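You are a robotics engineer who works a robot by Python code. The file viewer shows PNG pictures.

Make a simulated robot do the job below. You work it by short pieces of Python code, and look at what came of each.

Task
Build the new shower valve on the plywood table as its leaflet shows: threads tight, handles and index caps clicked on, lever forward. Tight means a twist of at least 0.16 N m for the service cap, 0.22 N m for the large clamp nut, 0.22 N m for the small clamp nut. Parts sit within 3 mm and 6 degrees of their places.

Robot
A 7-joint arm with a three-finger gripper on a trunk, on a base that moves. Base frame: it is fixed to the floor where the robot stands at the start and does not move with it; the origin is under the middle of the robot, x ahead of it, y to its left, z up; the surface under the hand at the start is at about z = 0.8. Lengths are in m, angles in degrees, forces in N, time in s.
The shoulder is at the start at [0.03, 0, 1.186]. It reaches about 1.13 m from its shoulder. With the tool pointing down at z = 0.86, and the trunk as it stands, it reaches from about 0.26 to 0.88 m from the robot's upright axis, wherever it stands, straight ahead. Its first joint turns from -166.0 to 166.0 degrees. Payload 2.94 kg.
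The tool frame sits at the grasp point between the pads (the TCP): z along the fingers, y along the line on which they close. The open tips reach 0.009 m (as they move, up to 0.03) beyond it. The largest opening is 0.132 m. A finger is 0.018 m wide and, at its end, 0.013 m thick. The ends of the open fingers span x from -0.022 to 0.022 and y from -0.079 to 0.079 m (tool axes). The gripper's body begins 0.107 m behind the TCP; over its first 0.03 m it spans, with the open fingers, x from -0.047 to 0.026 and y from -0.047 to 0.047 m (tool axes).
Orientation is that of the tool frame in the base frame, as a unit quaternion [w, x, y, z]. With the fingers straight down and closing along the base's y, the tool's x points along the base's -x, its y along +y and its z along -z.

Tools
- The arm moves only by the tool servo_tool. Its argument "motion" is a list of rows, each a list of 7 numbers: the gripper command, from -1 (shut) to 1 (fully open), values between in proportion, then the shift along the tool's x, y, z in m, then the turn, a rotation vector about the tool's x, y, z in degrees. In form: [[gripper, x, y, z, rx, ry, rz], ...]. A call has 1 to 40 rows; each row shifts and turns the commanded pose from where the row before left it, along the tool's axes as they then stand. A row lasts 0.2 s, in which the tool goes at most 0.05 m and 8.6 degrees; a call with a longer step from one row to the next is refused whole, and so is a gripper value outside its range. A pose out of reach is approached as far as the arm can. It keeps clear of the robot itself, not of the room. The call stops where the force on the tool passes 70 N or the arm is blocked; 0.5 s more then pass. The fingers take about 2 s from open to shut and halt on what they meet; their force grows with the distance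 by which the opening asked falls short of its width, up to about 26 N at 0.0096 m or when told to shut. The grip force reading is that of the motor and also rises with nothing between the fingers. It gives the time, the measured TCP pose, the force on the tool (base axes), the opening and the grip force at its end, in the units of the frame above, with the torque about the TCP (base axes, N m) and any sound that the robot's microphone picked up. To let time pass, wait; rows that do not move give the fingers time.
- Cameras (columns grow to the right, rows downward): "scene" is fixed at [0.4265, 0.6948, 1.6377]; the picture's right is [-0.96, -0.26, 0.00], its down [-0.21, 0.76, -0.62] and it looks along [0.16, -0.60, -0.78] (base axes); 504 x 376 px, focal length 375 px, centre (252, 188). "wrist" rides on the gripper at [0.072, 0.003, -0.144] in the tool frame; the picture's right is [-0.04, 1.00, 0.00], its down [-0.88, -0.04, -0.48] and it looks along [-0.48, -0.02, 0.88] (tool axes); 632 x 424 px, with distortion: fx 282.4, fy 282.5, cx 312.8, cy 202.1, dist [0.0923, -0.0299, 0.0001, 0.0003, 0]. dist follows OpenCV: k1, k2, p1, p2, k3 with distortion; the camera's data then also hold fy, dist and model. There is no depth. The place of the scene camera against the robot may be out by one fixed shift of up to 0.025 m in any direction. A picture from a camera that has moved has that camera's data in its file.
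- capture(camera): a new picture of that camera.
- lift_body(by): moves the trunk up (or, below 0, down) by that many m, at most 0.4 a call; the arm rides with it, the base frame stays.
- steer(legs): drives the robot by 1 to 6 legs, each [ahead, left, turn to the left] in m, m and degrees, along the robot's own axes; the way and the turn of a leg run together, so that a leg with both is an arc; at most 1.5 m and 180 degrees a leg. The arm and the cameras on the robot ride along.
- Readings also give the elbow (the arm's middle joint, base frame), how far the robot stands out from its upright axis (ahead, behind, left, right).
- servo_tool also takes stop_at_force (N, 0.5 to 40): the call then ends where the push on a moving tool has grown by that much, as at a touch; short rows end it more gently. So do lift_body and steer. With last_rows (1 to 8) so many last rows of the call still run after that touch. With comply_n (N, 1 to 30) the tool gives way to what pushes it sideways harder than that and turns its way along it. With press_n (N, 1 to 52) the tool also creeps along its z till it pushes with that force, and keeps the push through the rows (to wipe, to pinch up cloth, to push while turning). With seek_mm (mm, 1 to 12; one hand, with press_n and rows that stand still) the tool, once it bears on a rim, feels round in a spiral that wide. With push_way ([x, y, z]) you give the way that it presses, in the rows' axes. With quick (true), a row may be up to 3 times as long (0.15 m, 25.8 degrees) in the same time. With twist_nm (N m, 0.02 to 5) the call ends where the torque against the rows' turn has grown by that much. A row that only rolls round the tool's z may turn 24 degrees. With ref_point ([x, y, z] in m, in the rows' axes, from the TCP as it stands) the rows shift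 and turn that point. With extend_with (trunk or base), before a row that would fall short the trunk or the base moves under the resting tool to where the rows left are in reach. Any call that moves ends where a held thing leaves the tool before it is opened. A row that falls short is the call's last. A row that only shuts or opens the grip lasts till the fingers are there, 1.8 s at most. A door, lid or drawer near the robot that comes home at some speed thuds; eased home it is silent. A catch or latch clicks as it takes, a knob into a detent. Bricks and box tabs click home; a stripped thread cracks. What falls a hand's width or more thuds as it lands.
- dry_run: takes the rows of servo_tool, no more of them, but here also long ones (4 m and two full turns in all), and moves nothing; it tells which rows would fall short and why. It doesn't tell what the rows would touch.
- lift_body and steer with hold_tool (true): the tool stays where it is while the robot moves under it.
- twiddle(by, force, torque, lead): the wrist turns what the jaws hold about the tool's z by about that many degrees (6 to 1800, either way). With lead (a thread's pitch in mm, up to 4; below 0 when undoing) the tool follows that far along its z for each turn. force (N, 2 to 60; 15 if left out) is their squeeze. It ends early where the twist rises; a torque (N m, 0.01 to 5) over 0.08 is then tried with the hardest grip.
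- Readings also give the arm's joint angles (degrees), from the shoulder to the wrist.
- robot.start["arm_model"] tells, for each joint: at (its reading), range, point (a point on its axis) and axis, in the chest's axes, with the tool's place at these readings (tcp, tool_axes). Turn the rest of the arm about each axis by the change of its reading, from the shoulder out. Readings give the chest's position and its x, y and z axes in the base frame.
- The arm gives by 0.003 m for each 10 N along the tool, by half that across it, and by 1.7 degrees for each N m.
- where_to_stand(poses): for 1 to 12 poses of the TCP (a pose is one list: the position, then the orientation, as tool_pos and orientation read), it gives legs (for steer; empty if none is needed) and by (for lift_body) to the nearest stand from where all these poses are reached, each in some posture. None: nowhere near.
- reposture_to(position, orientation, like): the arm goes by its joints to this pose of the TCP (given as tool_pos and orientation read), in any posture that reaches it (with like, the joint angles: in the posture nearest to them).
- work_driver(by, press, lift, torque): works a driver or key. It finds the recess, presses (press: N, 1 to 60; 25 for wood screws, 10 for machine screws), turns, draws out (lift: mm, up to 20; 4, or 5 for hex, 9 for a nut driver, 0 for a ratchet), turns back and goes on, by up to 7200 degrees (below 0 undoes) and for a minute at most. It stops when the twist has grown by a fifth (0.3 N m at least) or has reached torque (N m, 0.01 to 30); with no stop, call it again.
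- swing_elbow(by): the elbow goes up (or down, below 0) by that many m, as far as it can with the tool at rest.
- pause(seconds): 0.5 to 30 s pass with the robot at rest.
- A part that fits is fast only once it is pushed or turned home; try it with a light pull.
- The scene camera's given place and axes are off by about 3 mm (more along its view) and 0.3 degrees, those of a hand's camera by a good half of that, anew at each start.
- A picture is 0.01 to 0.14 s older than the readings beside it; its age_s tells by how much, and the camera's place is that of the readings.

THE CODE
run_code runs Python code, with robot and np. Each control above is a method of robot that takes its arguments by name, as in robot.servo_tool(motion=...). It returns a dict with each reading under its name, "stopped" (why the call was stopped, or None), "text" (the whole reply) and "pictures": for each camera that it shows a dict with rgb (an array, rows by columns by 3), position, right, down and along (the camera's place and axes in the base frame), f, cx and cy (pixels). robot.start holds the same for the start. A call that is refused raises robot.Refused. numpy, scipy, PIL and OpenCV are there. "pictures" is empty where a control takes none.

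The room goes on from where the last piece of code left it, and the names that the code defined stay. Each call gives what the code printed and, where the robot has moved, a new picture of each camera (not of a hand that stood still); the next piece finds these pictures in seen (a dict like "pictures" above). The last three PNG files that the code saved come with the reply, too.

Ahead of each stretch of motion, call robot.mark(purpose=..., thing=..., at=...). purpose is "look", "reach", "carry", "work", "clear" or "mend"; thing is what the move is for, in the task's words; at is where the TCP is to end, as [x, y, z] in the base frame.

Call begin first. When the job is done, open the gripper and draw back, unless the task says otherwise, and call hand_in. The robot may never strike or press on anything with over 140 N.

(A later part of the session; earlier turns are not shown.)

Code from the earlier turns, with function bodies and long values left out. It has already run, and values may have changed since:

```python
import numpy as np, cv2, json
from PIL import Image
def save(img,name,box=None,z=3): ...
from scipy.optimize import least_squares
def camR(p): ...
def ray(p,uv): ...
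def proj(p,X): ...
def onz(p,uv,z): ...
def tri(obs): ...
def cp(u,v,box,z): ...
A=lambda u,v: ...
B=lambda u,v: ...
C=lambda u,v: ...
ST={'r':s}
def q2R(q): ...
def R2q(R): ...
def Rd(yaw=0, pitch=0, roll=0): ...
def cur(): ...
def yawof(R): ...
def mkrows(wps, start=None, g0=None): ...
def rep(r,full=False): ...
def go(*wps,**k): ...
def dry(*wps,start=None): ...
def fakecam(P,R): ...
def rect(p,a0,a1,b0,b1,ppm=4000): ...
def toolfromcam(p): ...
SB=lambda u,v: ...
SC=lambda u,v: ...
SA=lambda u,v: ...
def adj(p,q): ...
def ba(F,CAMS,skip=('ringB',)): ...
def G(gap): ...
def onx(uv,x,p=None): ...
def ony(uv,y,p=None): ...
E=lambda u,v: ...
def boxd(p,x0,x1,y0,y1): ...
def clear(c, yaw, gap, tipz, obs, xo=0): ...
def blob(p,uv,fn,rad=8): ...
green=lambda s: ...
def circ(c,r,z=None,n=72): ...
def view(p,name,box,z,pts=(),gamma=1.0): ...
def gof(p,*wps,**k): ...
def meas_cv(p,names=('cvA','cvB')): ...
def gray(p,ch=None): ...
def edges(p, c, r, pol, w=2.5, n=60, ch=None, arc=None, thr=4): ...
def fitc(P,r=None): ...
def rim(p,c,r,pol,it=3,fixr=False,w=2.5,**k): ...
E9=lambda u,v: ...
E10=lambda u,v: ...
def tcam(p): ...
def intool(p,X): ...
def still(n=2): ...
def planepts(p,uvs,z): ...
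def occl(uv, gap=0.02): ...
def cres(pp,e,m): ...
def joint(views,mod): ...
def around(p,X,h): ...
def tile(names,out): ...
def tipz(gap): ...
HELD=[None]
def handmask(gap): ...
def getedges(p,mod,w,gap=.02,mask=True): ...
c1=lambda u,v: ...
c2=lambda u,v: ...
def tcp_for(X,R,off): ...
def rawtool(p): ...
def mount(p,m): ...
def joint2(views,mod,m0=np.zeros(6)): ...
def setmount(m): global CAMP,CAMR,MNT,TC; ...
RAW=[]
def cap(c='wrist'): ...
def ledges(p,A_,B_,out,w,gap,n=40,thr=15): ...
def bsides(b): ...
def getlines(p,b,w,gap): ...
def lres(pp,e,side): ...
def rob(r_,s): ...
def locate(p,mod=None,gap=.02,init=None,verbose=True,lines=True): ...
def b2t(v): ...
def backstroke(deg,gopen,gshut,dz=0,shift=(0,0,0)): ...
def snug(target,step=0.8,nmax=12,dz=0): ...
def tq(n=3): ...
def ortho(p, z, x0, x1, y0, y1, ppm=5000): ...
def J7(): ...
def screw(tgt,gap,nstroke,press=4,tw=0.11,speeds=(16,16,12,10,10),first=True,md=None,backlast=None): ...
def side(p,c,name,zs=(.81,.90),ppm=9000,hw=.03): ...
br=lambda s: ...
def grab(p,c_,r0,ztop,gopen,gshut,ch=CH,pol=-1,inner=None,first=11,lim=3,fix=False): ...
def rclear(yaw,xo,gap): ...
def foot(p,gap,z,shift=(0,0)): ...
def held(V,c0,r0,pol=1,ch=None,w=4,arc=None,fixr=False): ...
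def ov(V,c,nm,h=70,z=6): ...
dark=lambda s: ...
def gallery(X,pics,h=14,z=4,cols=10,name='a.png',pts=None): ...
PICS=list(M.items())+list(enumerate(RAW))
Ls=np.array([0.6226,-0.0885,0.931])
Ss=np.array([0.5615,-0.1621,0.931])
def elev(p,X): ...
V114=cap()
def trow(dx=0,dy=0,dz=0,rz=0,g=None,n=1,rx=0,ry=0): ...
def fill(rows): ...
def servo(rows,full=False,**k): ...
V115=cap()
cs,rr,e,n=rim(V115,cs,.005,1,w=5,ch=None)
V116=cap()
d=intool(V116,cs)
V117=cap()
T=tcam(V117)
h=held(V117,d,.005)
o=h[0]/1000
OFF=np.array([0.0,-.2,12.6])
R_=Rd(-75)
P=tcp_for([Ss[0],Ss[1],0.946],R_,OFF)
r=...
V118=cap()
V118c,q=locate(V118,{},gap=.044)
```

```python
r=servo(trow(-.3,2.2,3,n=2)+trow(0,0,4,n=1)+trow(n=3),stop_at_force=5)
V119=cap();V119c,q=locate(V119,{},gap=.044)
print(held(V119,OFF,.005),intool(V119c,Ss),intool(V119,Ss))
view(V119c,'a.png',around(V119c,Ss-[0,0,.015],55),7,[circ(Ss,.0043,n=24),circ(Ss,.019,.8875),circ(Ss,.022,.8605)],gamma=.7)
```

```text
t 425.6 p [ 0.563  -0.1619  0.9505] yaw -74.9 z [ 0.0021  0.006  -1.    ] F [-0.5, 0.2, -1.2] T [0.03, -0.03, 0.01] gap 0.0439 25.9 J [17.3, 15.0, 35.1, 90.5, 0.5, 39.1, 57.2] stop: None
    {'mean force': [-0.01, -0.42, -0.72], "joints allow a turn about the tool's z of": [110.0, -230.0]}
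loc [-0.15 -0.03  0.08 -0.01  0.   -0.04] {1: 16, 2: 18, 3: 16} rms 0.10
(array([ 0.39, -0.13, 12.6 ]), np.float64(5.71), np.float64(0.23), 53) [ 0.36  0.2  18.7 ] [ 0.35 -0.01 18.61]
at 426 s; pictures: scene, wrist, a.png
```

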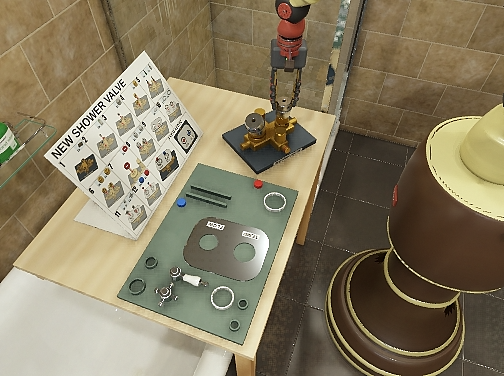

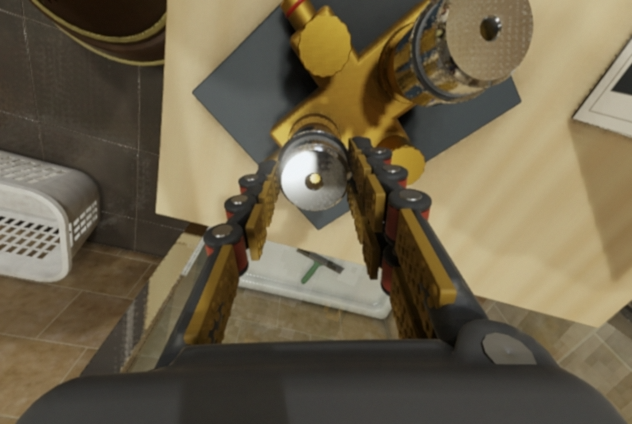

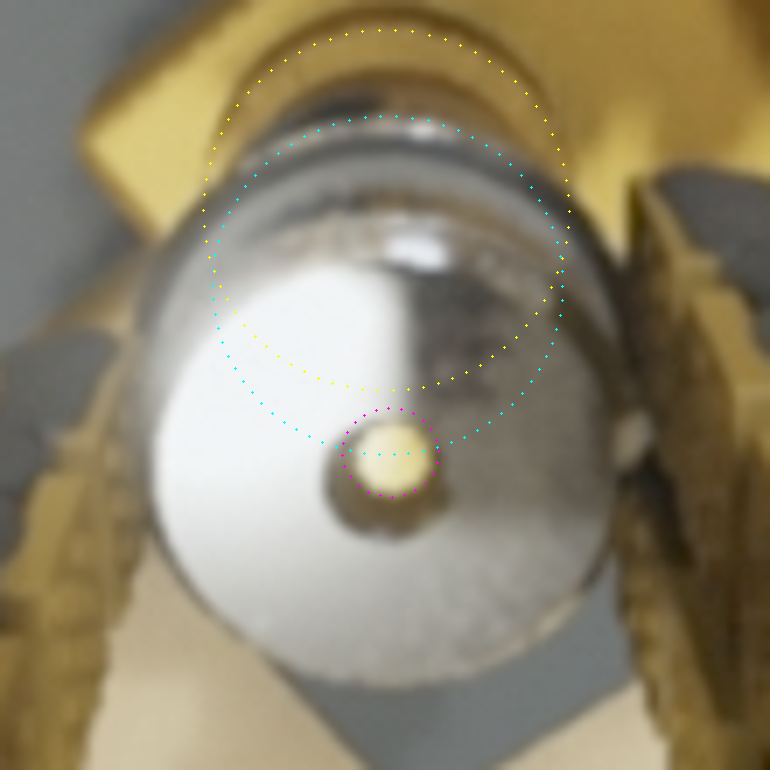

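```python
r=servo(trow(0,.2,6,n=2)+trow(0,0,20,n=5)+trow(0,0,8,n=4),stop_at_force=7)
V120=cap();V120c,q=locate(V120,{},gap=.044)
print(held(V120,OFF,.0057),intool(V120c,Ss),intool(V120,Ss))
view(V120c,'a.png',around(V120c,Ss-[0,0,.025],65),6,[circ(Ss,.0043,n=24),circ(Ss,.022,.8605)],gamma=.7)
```

```text
t 428.5 p [ 0.5628 -0.1635  0.9206] yaw -74.9 z [ 0.0021  0.006  -1.    ] F [-0.5, -0.7, -0.8] T [-0.02, 0.0, -0.02] gap 0.0439 25.9 J [17.3, 17.3, 36.3, 89.7, 0.6, 36.3, 57.1] stop: stopped in row 11: the force on the tool changed by as much as was asked; the commanded pose now lies on the row's line, as far along as the tool got
    {"joints allow a turn about the tool's z of": [110.0, -230.0], 'stopped in row 11': "the force on the tool changed by as much as was asked; the commanded pose now lies on the row's line, as far along as the tool got"}
loc [-0.42  0.47 -0.44 -0.    0.03 -0.05] {1: 20, 2: 17, 3: 21} rms 0.16
(array([-0.05,  0.03, 12.6 ]), np.float64(6.0), np.float64(0.4), 53) [ 1.13 -0.5  -9.91] [ 1.71 -0.91 -9.46]
at 429 s; pictures: scene, wrist, a.png
```

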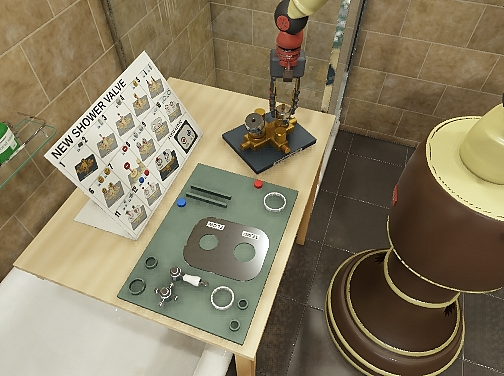

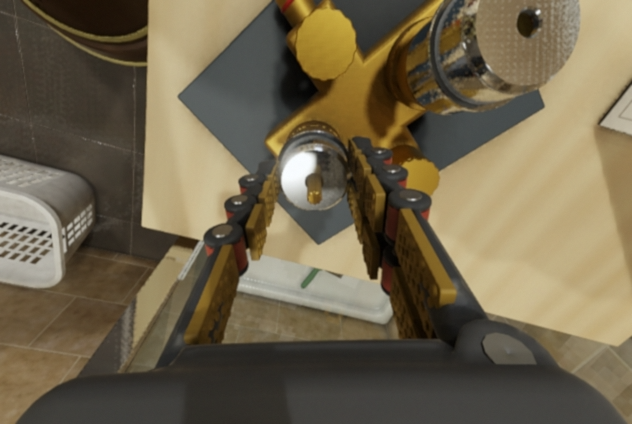

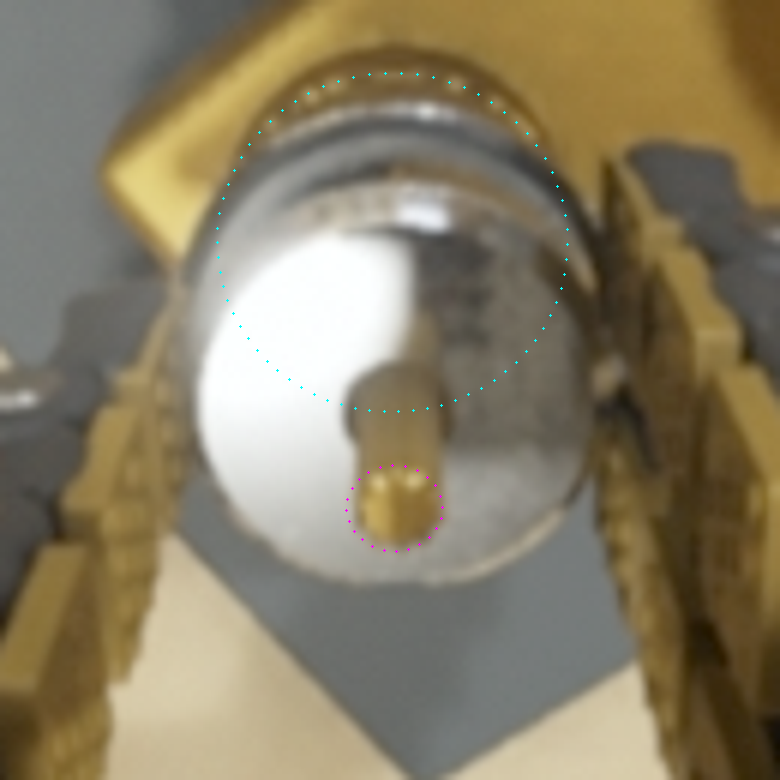

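```python
def tcirc(c,ax,r,h=0,n=48):
    ax=np.array(ax,float);ax/=np.linalg.norm(ax);u=np.cross(ax,[0,1,0]);u/=np.linalg.norm(u);v=np.cross(ax,u);a=np.linspace(0,2*np.pi,n,endpoint=False)
    return np.array(c)+ax*h+r*(np.cos(a)[:,None]*u+np.sin(a)[:,None]*v)
S3=cap('scene')
view(V118c,'a.png',(370,0,550,130),7,gamma=.8)
view(V120c,'b.png',(380,0,600,130),6,gamma=.8)
view(S3,'c.png',(235,100,285,150),18,gamma=.8)
```

```text
at 429 s; pictures: a.png, b.png, c.png
```

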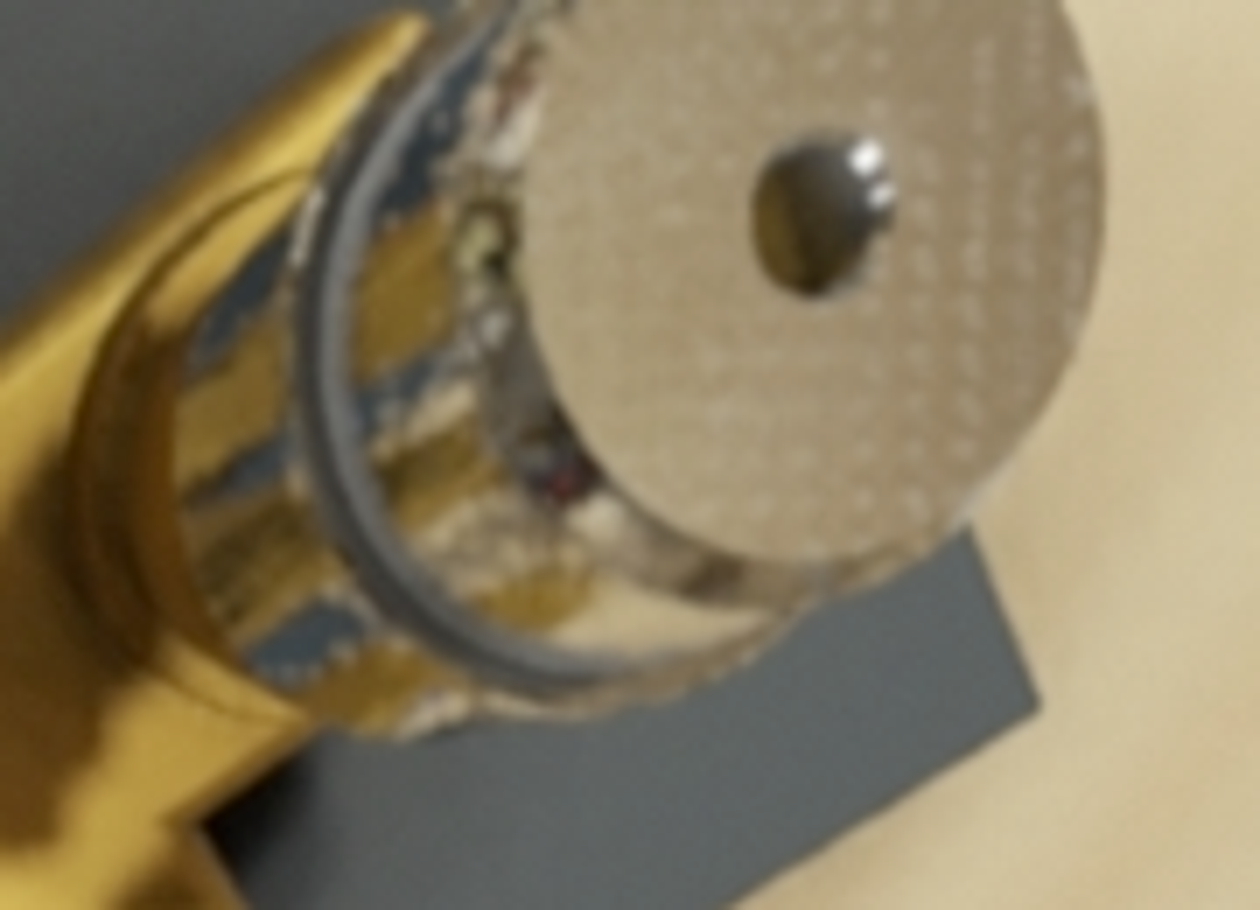

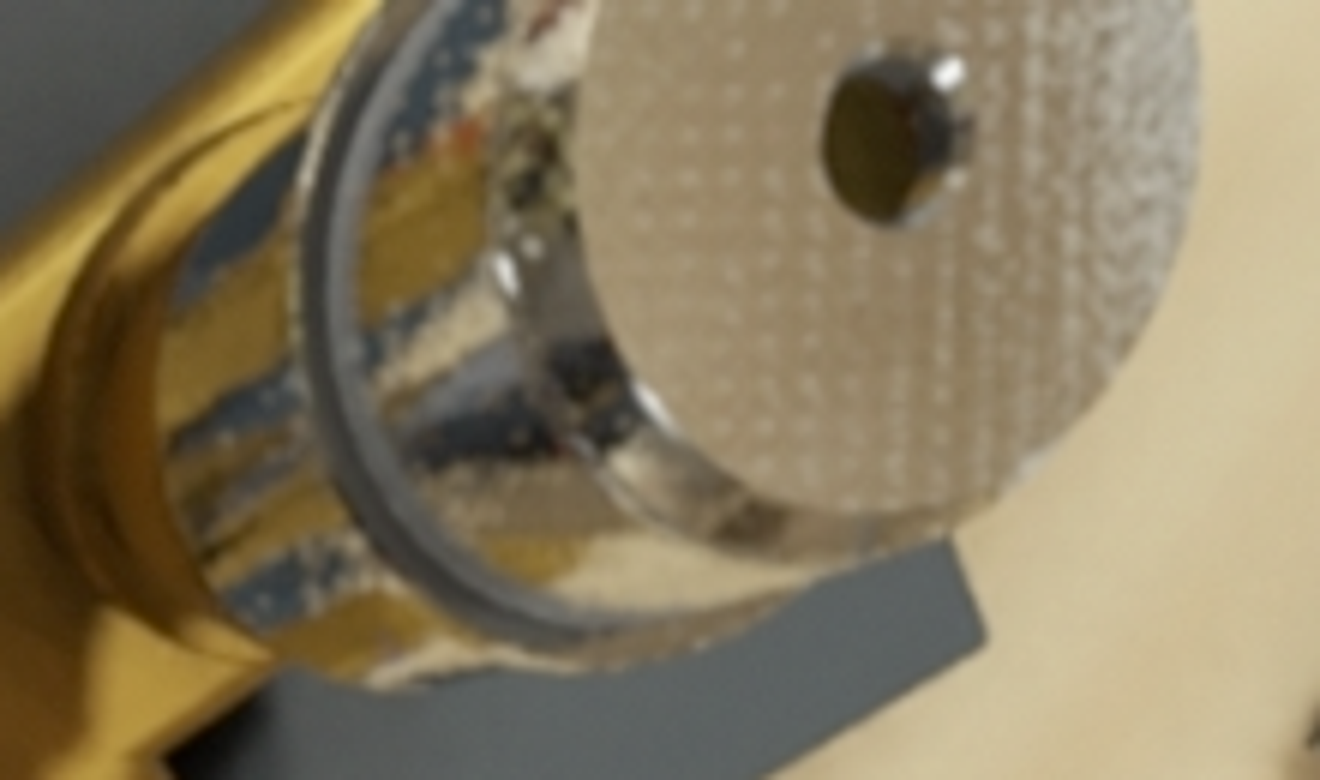

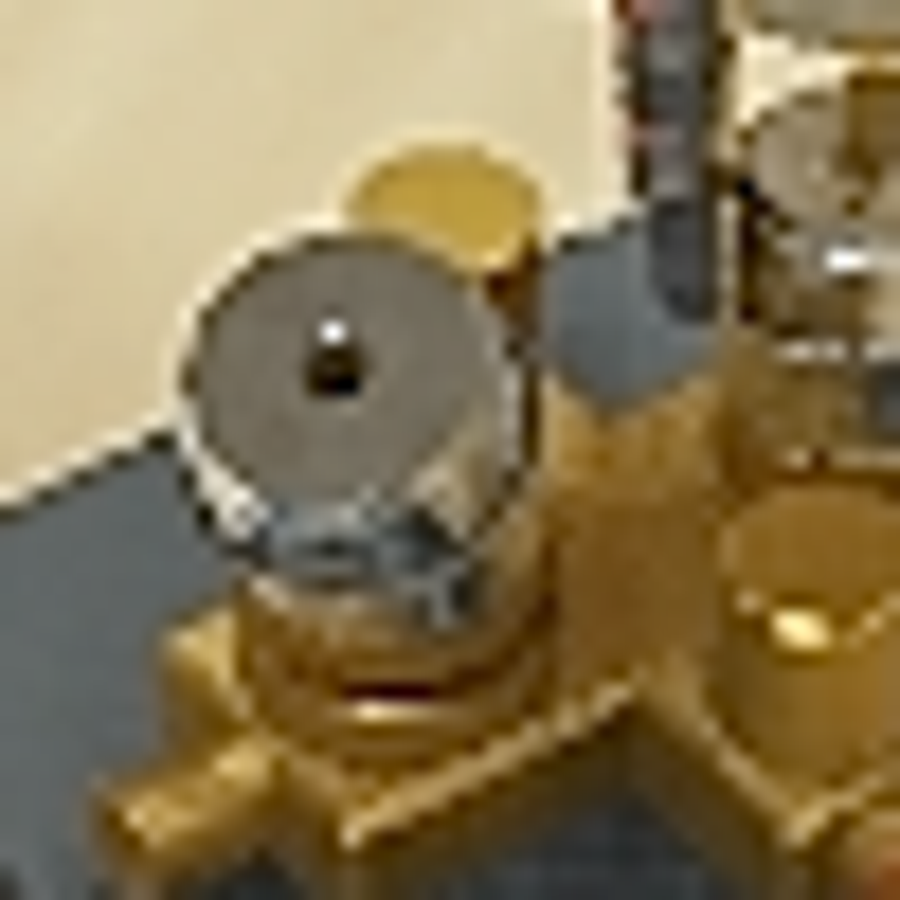

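```python
def px(P,box,z): return (np.array(P,float)+.5)/z-.5+np.array(box)
ob=[(V118c,px([(525,200),(530,300),(560,400),(620,490),(700,545),(800,562),(900,540),(1040,420),(1085,320),(1103,200),(1090,80),(1060,0),(545,70)],(370,0),7),px([(175,420),(180,520),(215,620),(280,700),(370,738),(200,330),(280,230)],(370,0),7),px([(825,213)],(370,0),7)[0]),
(V120c,px([(578,150),(590,280),(630,380),(700,460),(800,508),(900,512),(1110,385),(1170,270),(1200,130),(1195,10),(598,20)],(380,0),6),px([(158,370),(165,480),(205,580),(280,660),(370,690),(185,260),(300,130)],(380,0),6),px([(897,135)],(380,0),6)[0])]
sh=px([(333,365)],(235,100),18)[0]
def dist2(p,P,E):
    uv=proj(p,P);o=[]
    for e in E:
        d=np.linalg.norm(uv-e,axis=1);k=np.argmin(d);t=uv[(k+1)%len(uv)]-uv[k-1];t/=np.linalg.norm(t);o.append(t[0]*(e-uv[k])[1]-t[1]*(e-uv[k])[0])
    return o
def f(x):
    c=x[:3]/1000;ax=[x[3],x[4],1];o=[]
    for p,Et,Eb,h in ob:
        o+=dist2(p,tcirc(c,ax,x[5]/1000,0,360),Et)+dist2(p,tcirc(c,ax,x[6]/1000,-.0475,360),Eb)+list(2*(proj(p,c)[0]-h))
    o+=list(2*(proj(S3,c)[0]-sh));o+=[(x[5]-23.5)*1,(x[6]-26)*1]
    return np.array(o)
o=least_squares(f,[630,-75,935,.15,.25,24,26],diff_step=1e-4);x=o.x;print(x.round(3),np.sqrt(np.mean(o.fun**2)))
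CT=x[:3]/1000;AX=np.array([x[3],x[4],1]);AX/=np.linalg.norm(AX);print('tilt',np.degrees(np.arccos(AX[2])),'dir',np.degrees(np.arctan2(AX[1],AX[0])),'bottom',CT-AX*.0475)
pts=[tcirc(CT,AX,x[5]/1000),tcirc(CT,AX,.029,-.021),tcirc(CT,AX,x[6]/1000,-.0475),circ(Ls,.023,.8875),circ(Ls,.0043,n=16)]
view(V118c,'a.png',(370,0,550,130),6,pts,gamma=.8);view(S3,'c.png',(235,100,285,150),14,pts,gamma=.8)
```

```text
[627.637 -68.928 928.104   0.12    0.442  23.654  25.707] 0.7101648222003492
tilt 24.616364170335757 dir 74.83247752890279 bottom [ 0.6225 -0.088   0.8849]
at 429 s; pictures: a.png, c.png
```

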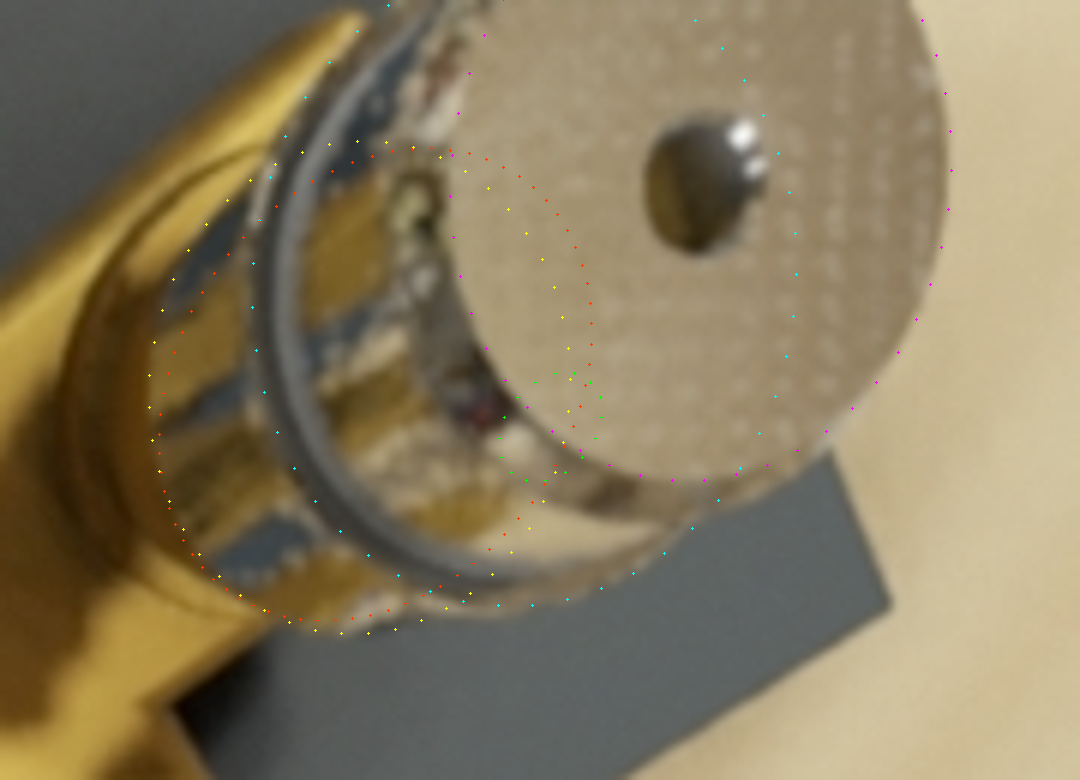

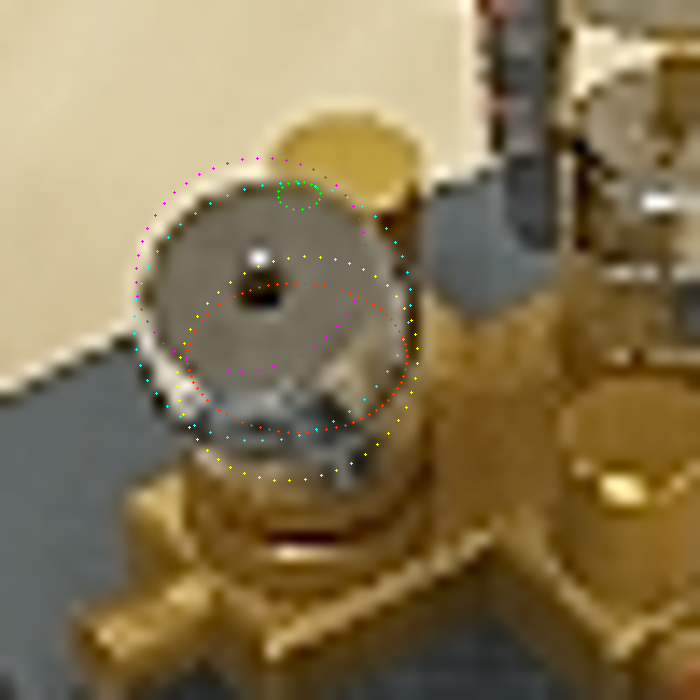

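```python
Rt=Rd(-105.2,24.6);print(Rt.as_matrix()[:,2],-AX)
robot.mark(purpose='clear',thing='small sleeve',at=[0.5628,-0.1635,0.975])
r=servo(trow(g=G(.058))+trow(0,0,-12,n=1))
print('gap',r['finger_gap'])
if not r['stopped'] and r['finger_gap']>.054:
    V=cap();HELD[0]=None
    robot.mark(purpose='mend',thing='large sleeve',at=list(CT+AX*.013))
    P=CT+AX*.047
    r=gof(V,([0.5635,-0.162,0.975],Rd(-77),G(.062),.025),([0.595,-0.115,1.003],Rd(-92,12),G(.068),.03),(CT+AX*.07,Rt,None,.03),(P,Rt,None,.012),*still(3))
V121=cap();V121c,q=locate(V121,{},gap=.068)
print(intool(V121c,CT),intool(V121c,CT-AX*.0475))
view(V121c,'a.png',around(V121c,CT,80),5,[tcirc(CT,AX,.0237),tcirc(CT,AX,.029,-.021),tcirc(CT,AX,.0055,n=20)],gamma=.8)
```

```text
[-0.1091 -0.4017 -0.9092] [-0.109  -0.402  -0.9091]
t 430.0 p [ 0.5624 -0.1636  0.9326] yaw -74.9 z [ 0.0021  0.006  -1.    ] F [0.2, 0.8, 1.1] T [0.0, -0.01, 0.01] gap 0.0584 0.0 J [17.3, 16.3, 35.8, 90.0, 0.5, 37.5, 57.1] stop: None
    {"joints allow a turn about the tool's z of": [110.0, -230.0]}
gap 0.0584
t 433.6 p [ 0.6321 -0.0513  0.9713] yaw -105.3 z [-0.1104 -0.4062 -0.9071] F [-0.8, -0.2, 0.5] T [0.01, -0.03, -0.02] gap 0.0686 0.1 J [-5.2, 24.6, 32.4, 77.1, -27.6, 57.8, 127.9] stop: None
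    {'mean force': [0.03, -0.09, 0.24], "joints allow a turn about the tool's z of": [40.0, -300.0]}
loc [-0.76 -1.14  0.1  -0.07  0.04 -0.05] {1: 9, 2: 38, 3: 17} rms 0.29
[ 1.42 -0.17 46.3 ] [ 1.6  -0.03 93.8 ]
at 434 s; pictures: scene, wrist, a.png
```

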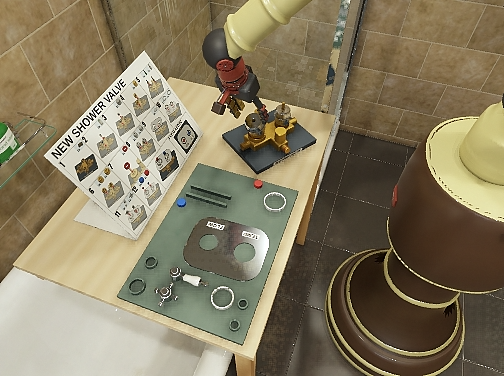

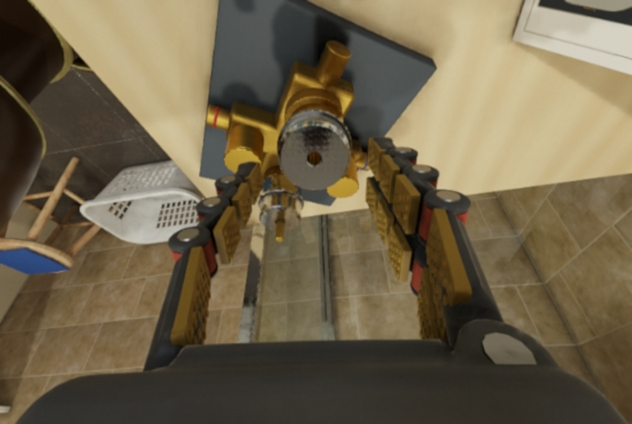

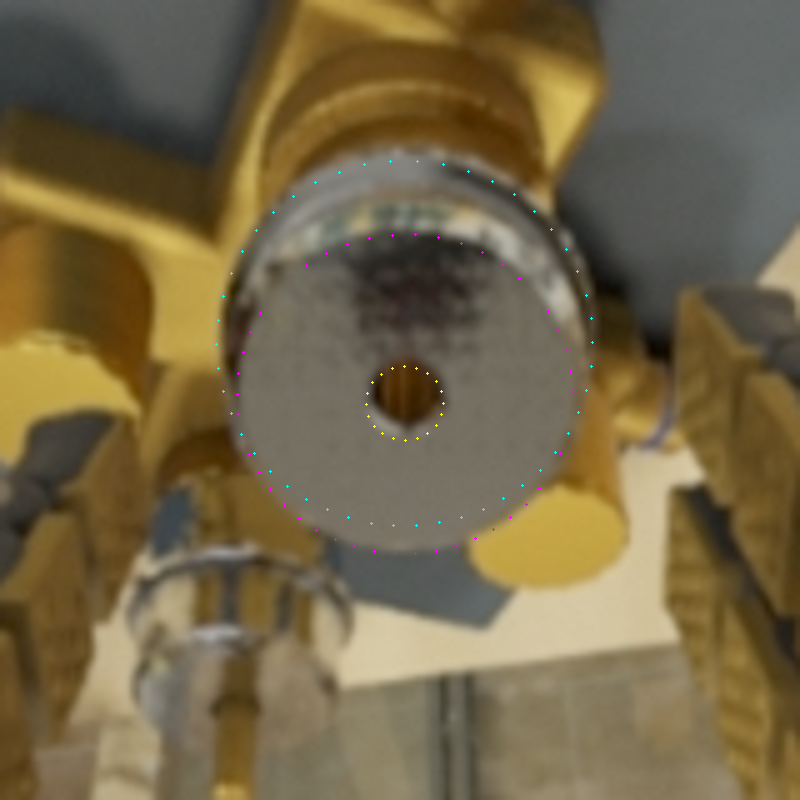

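```python
r=servo(trow(1.4,0,11,n=2)+trow(0,0,21.5,n=3)+trow(n=2),stop_at_force=4)
V122=cap();V122c,q=locate(V122,{},gap=.068)
d=intool(V122c,CT);print(d,held(V122,d,.0052))
view(V122c,'a.png',around(V122c,CT,80),5,[tcirc(CT,AX,.0237),tcirc(CT,AX,.029,-.021),tcirc(CT,AX,.0055,n=20)],gamma=.8)
```

```text
t 435.4 p [ 0.6309 -0.0622  0.9393] yaw -105.2 z [-0.11   -0.406  -0.9072] F [0.3, 0.9, 0.0] T [0.02, 0.01, 0.02] gap 0.0686 0.1 J [-4.1, 26.3, 33.9, 76.9, -28.9, 54.8, 128.8] stop: None
    {'mean force': [-0.25, -0.32, -0.11], "joints allow a turn about the tool's z of": [40.0, -300.0]}
loc [-0.49 -1.34  0.38 -0.09  0.06 -0.05] {1: 12, 2: 37, 3: 14} rms 0.39
[-0.48 -0.24 12.98] (array([ 1.39, -0.31, 12.98]), np.float64(5.09), np.float64(0.26), 59)
at 435 s; pictures: scene, wrist, a.png
```

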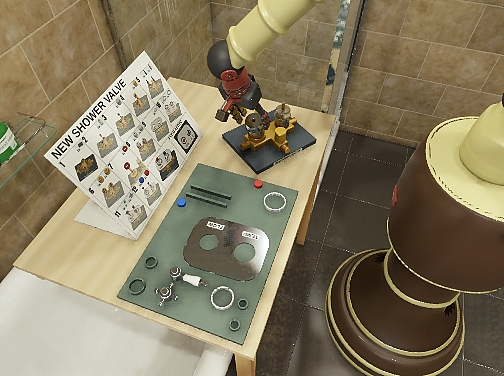

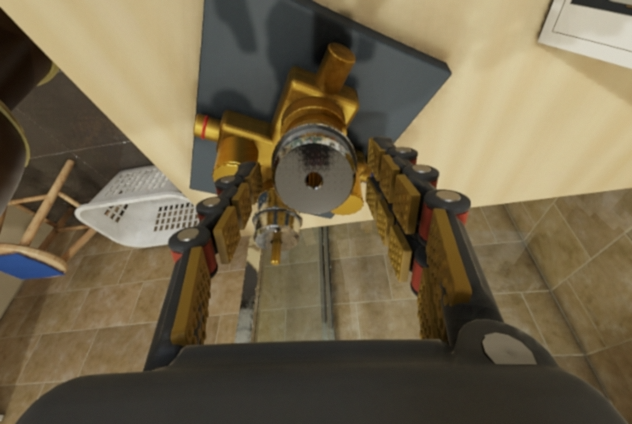

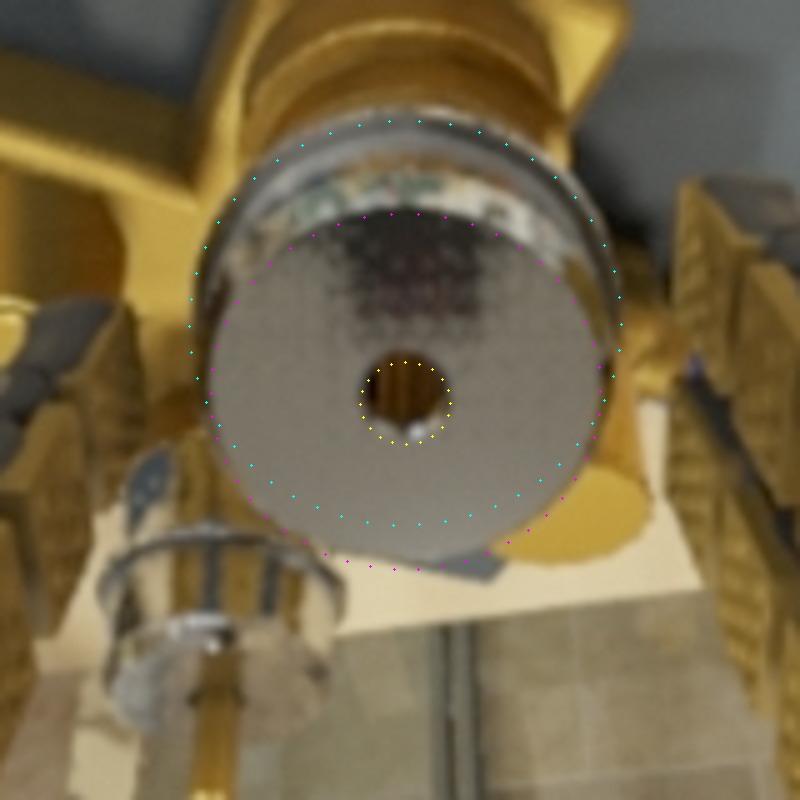

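```python
r=servo(trow(g=G(.041))+trow())
V123=cap();print(held(V123,[1,-.3,13],.0052))
if not r['stopped'] and r['grasp_force']>20:
    V123c,q=locate(V123,{},gap=.052);T,Rn=toolfromcam(V123c)
    ob_=np.array([0.7,-.3,60.5]);B0=T+Rn.apply(ob_/1000);print('bottom',B0)
    B1=np.array([Ls[0],Ls[1],0.8945]);wps=[]
    for s,zf in((.06,.25),(.2,.5),(.36,.7),(.52,.85),(.68,.95),(.84,1),(1,1)):
        Q=Rd(-105.2,24.7*(1-s));B=B0+(B1-B0)*np.array([s,s,zf]);wps.append((tcp_for(B,Q,ob_),Q,None,.006))
    r=servo(mkrows(wps+still(3),start=(T,Rn)),stop_at_force=9)
V124=cap();HELD[0]=(.031,.010,.062);V124c,q=locate(V124,{},gap=.052)
print(held(V124,[1,-.3,13],.0055),intool(V124c,Ls),intool(V124,Ls))
view(V124c,'a.png',around(V124c,Ls-[0,0,.015],65),6,[circ(Ls,.0043,n=24),circ(Ls,.023,.8875),circ(Ls,.026,.8605)],gamma=.7)
```

```text
t 436.6 p [ 0.6312 -0.0627  0.9397] yaw -105.2 z [-0.1115 -0.4071 -0.9066] F [0.0, -0.2, 0.2] T [0.0, 0.02, -0.03] gap 0.0521 25.4 J [-4.1, 26.4, 33.9, 76.8, -28.9, 55.0, 128.7] stop: None
    {'mean force': [-0.19, 0.1, 0.12], "joints allow a turn about the tool's z of": [40.0, -300.0]}
(array([ 1.98,  0.04, 13.  ]), np.float64(5.05), np.float64(0.25), 59)
loc [-0.39 -1.24  0.44 -0.09  0.06 -0.03] {1: 13, 2: 35, 3: 14} rms 0.24
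bottom [ 0.6229 -0.0876  0.885 ]
t 438.8 p [ 0.6225 -0.0884  0.9538] yaw -105.0 z [ 0.0056 -0.0007 -1.    ] F [-0.2, -1.0, -0.4] T [0.02, -0.01, 0.0] gap 0.0521 26.0 J [8.6, 19.3, 33.9, 83.4, 0.1, 42.9, 96.5] stop: None
    {'mean force': [-0.22, 0.39, -0.65], "joints allow a turn about the tool's z of": [70.0, -260.0]}
loc [-0.78 -0.7   0.15 -0.04  0.03  0.  ] {1: 10, 2: 37, 3: 17} rms 0.15
(array([ 1.45,  0.03, 13.  ]), np.float64(5.58), np.float64(0.09), 49) [ 0.96  0.2  23.32] [-0.06 -0.42 23.11]
at 439 s; pictures: scene, wrist, a.png
```

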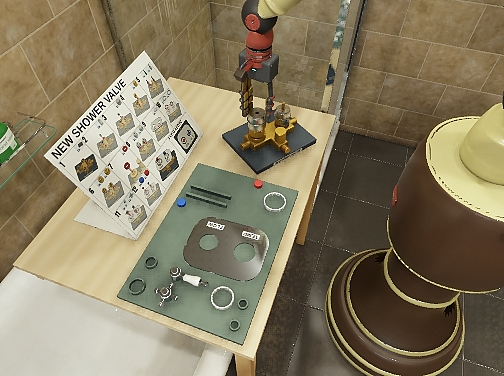

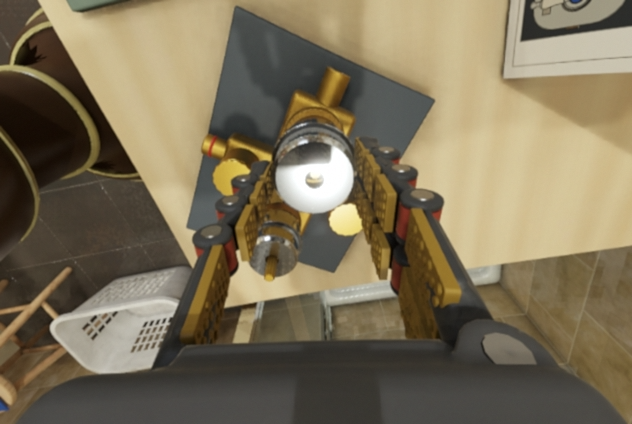

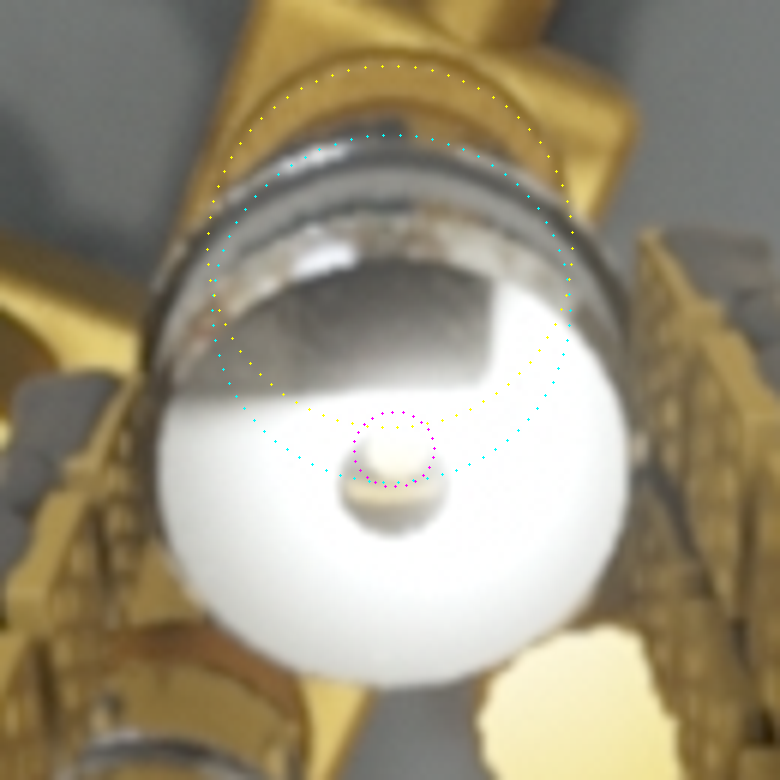

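```python
r=servo(trow(-.2,.2,8,n=2)+trow(0,0,20,n=5)+trow(0,0,10,n=5),stop_at_force=7)
V125=cap();V125c,q=locate(V125,{},gap=.052)
print(held(V125,[1,-.3,13],.0057),intool(V125c,Ls),intool(V125,Ls))
view(V125c,'a.png',around(V125c,Ls-[0,0,.025],75),5,[circ(Ls,.0043,n=24),circ(Ls,.026,.8605)],gamma=.8)
# plate: gather pictures for planning
print(gallery([0.604,0.285,0.816],PICS[:0]+list(enumerate(RAW))[80:],h=14,z=3,name='b.png'))
```

```text
t 441.8 p [ 0.6232 -0.0887  0.9227] yaw -105.1 z [ 0.0068 -0.0023 -1.    ] F [-0.1, -0.1, -0.1] T [0.02, 0.0, -0.03] gap 0.0521 26.2 J [8.6, 21.7, 35.1, 82.6, -0.1, 39.9, 96.6] stop: stopped in row 12: the force on the tool changed by as much as was asked; the commanded pose now lies on the row's line, as far along as the tool got
    {"joints allow a turn about the tool's z of": [70.0, -260.0], 'stopped in row 12': "the force on the tool changed by as much as was asked; the commanded pose now lies on the row's line, as far along as the tool got"}
loc [-0.9  -0.73  0.36 -0.07  0.05 -0.09] {1: 10, 2: 36, 3: 15} rms 0.16
(array([ 1.3 , -0.02, 13.  ]), np.float64(5.72), np.float64(0.2), 46) [ 1.26 -0.61 -7.67] [ 0.12 -1.47 -8.14]
Traceback (most recent call last):
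  File "code143", line 6, in <module>
    print(gallery([0.604,0.285,0.816],PICS[:0]+list(enumerate(RAW))[80:],h=14,z=3,name='b.png'))
          ~~~~~~~^^^^^^^^^^^^^^^^^^^^^^^^^^^^^^^^^^^^^^^^^^^^^^^^^^^^^^^^^^^^^^^^^^^^^^^^^^^^^^
  File "code124", line 10, in gallery
    s=ims[0].shape[0];rows=(len(ims)+cols-1)//cols;o=np.zeros((rows*s,cols*s,3),np.uint8)
      ~~~^^^
IndexError: list index out of range
at 442 s; pictures: scene, wrist, a.png
```

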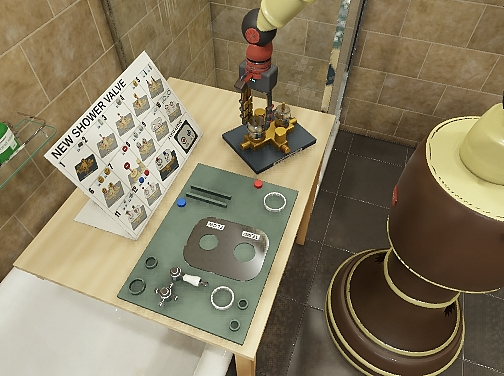

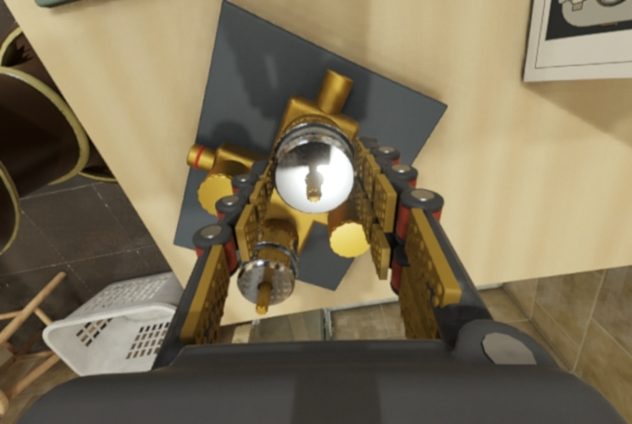

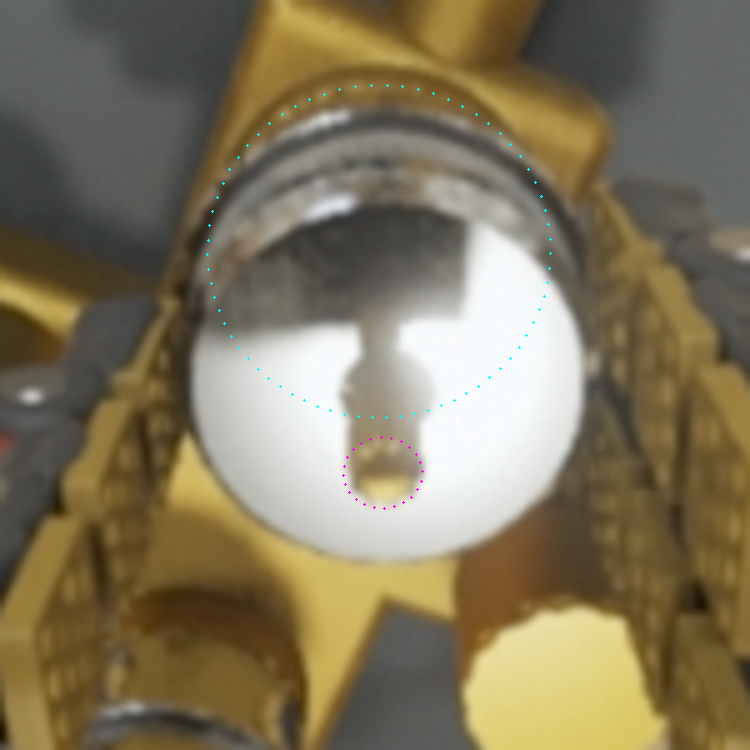

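```python
S4=cap('scene')
Image.fromarray(ortho(S4,.816,.485,.725,.185,.385,4000)).save('a.png')
Image.fromarray(np.hstack([ortho(V114,.816,.585,.725,.185,.385,4000),ortho(V117,.816,.585,.725,.185,.385,4000)])).save('b.png')
for n in range(95,106):
    v=globals().get('V%d'%n)
    if v is not None: print(n,v.get('read'),round(yawof(toolfromcam(v)[1])))
```

```text
95 [0.6857 0.2013 0.8702] -80
96 [0.6855 0.2009 0.8457] -80
97 [0.6866 0.2014 0.8437] -80
98 [0.691  0.1881 0.8439] -80
99 [0.6901 0.1964 0.8454] -80
100 [0.6885 0.1966 0.8572] -80
101 [ 0.6213 -0.0859  0.9677] -65
102 [ 0.6229 -0.0868  0.9282] -65
103 [ 0.6225 -0.0879  0.9209] -65
104 [ 0.6223 -0.0879  0.9208] -65
105 [ 0.6216 -0.0875  0.9165] -65
at 442 s; pictures: a.png, b.png
```

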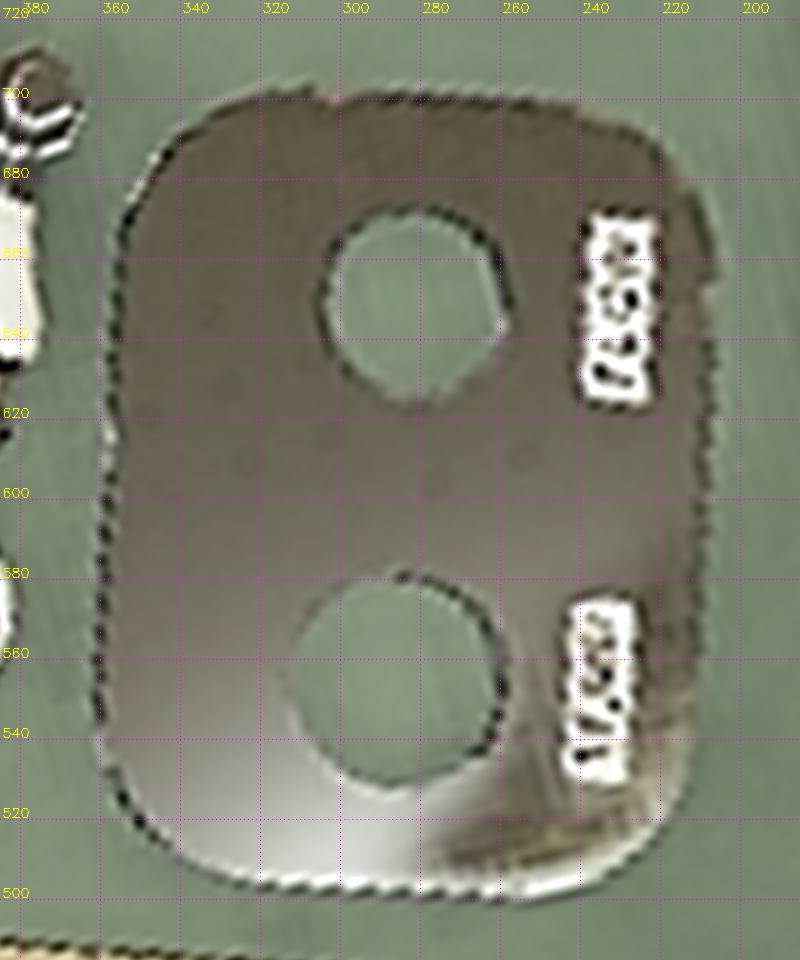

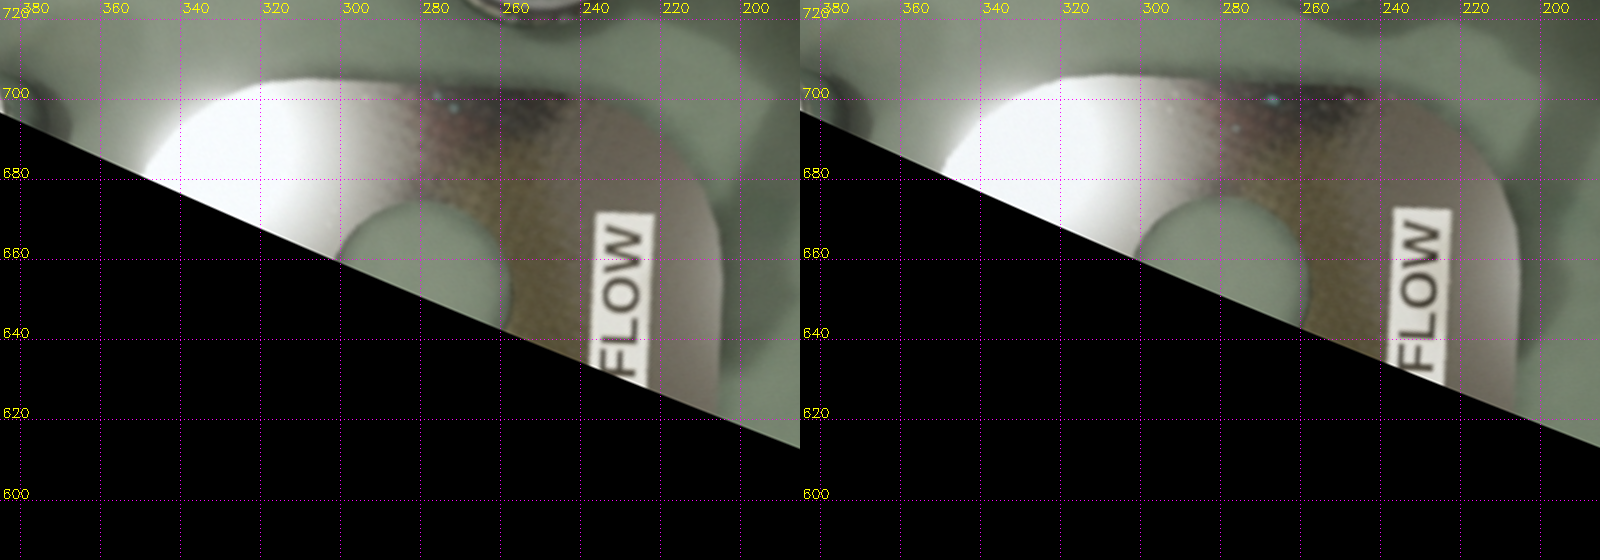

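```python
robot.mark(purpose='clear',thing='large sleeve',at=[0.6232,-0.0887,0.975])
r=servo(trow(g=G(.066))+trow(0,0,-12,n=1))
if not r['stopped'] and r['finger_gap']>.06:
    V126=cap();HELD[0]=None
    robot.mark(purpose='reach',thing='face plate',at=[0.6415,0.2815,0.827])
    R_=Rd(-92.7)
    r=gof(V126,([0.6235,-0.086,0.975],Rd(-105),G(.07),.025),([0.63,0.0,0.99],Rd(-101),G(.09),.045),([0.641,0.24,0.95],R_,G(.129),.045),([0.6415,0.2815,0.915],R_,None,.03),([0.6415,0.2815,0.885],R_,None,.015),*still(3))
V127=cap()
Image.fromarray(ortho(V127,.816,.485,.725,.185,.385,4000)).save('a.png')
V126c,q=locate(V126,{},gap=.066)
view(V126c,'b.png',(220,90,400,330),4,[circ(Ls,.0237,.909,n=36),circ(Ls,.029,.888,n=36),circ(Ss,.020,.909,n=36),circ(Ss,.0255,.888,n=36)],gamma=.8)
```

```text
t 443.4 p [ 0.6235 -0.0888  0.9354] yaw -105.1 z [ 0.0035  0.0052 -1.    ] F [-1.3, 0.7, -0.3] T [-0.02, 0.02, 0.03] gap 0.0657 0.1 J [8.8, 20.9, 34.6, 82.8, 0.6, 41.3, 96.0] stop: None
    {"joints allow a turn about the tool's z of": [70.0, -260.0]}
t 446.9 p [0.6443 0.2804 0.8836] yaw -93.1 z [ 0.0055 -0.0058 -1.    ] F [-0.6, 0.1, 0.8] T [0.02, -0.01, -0.03] gap 0.129 0.1 J [-24.7, 35.1, 30.9, 69.6, -0.6, 44.0, 118.3] stop: None
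    {'mean force': [0.1, 0.32, -0.44], "joints allow a turn about the tool's z of": [50.0, -290.0]}
loc [-0.82 -0.58  0.24 -0.04  0.03  0.02] {1: 10, 2: 31, 3: 14} rms 0.23
at 447 s; pictures: scene, wrist, a.png, b.png
```

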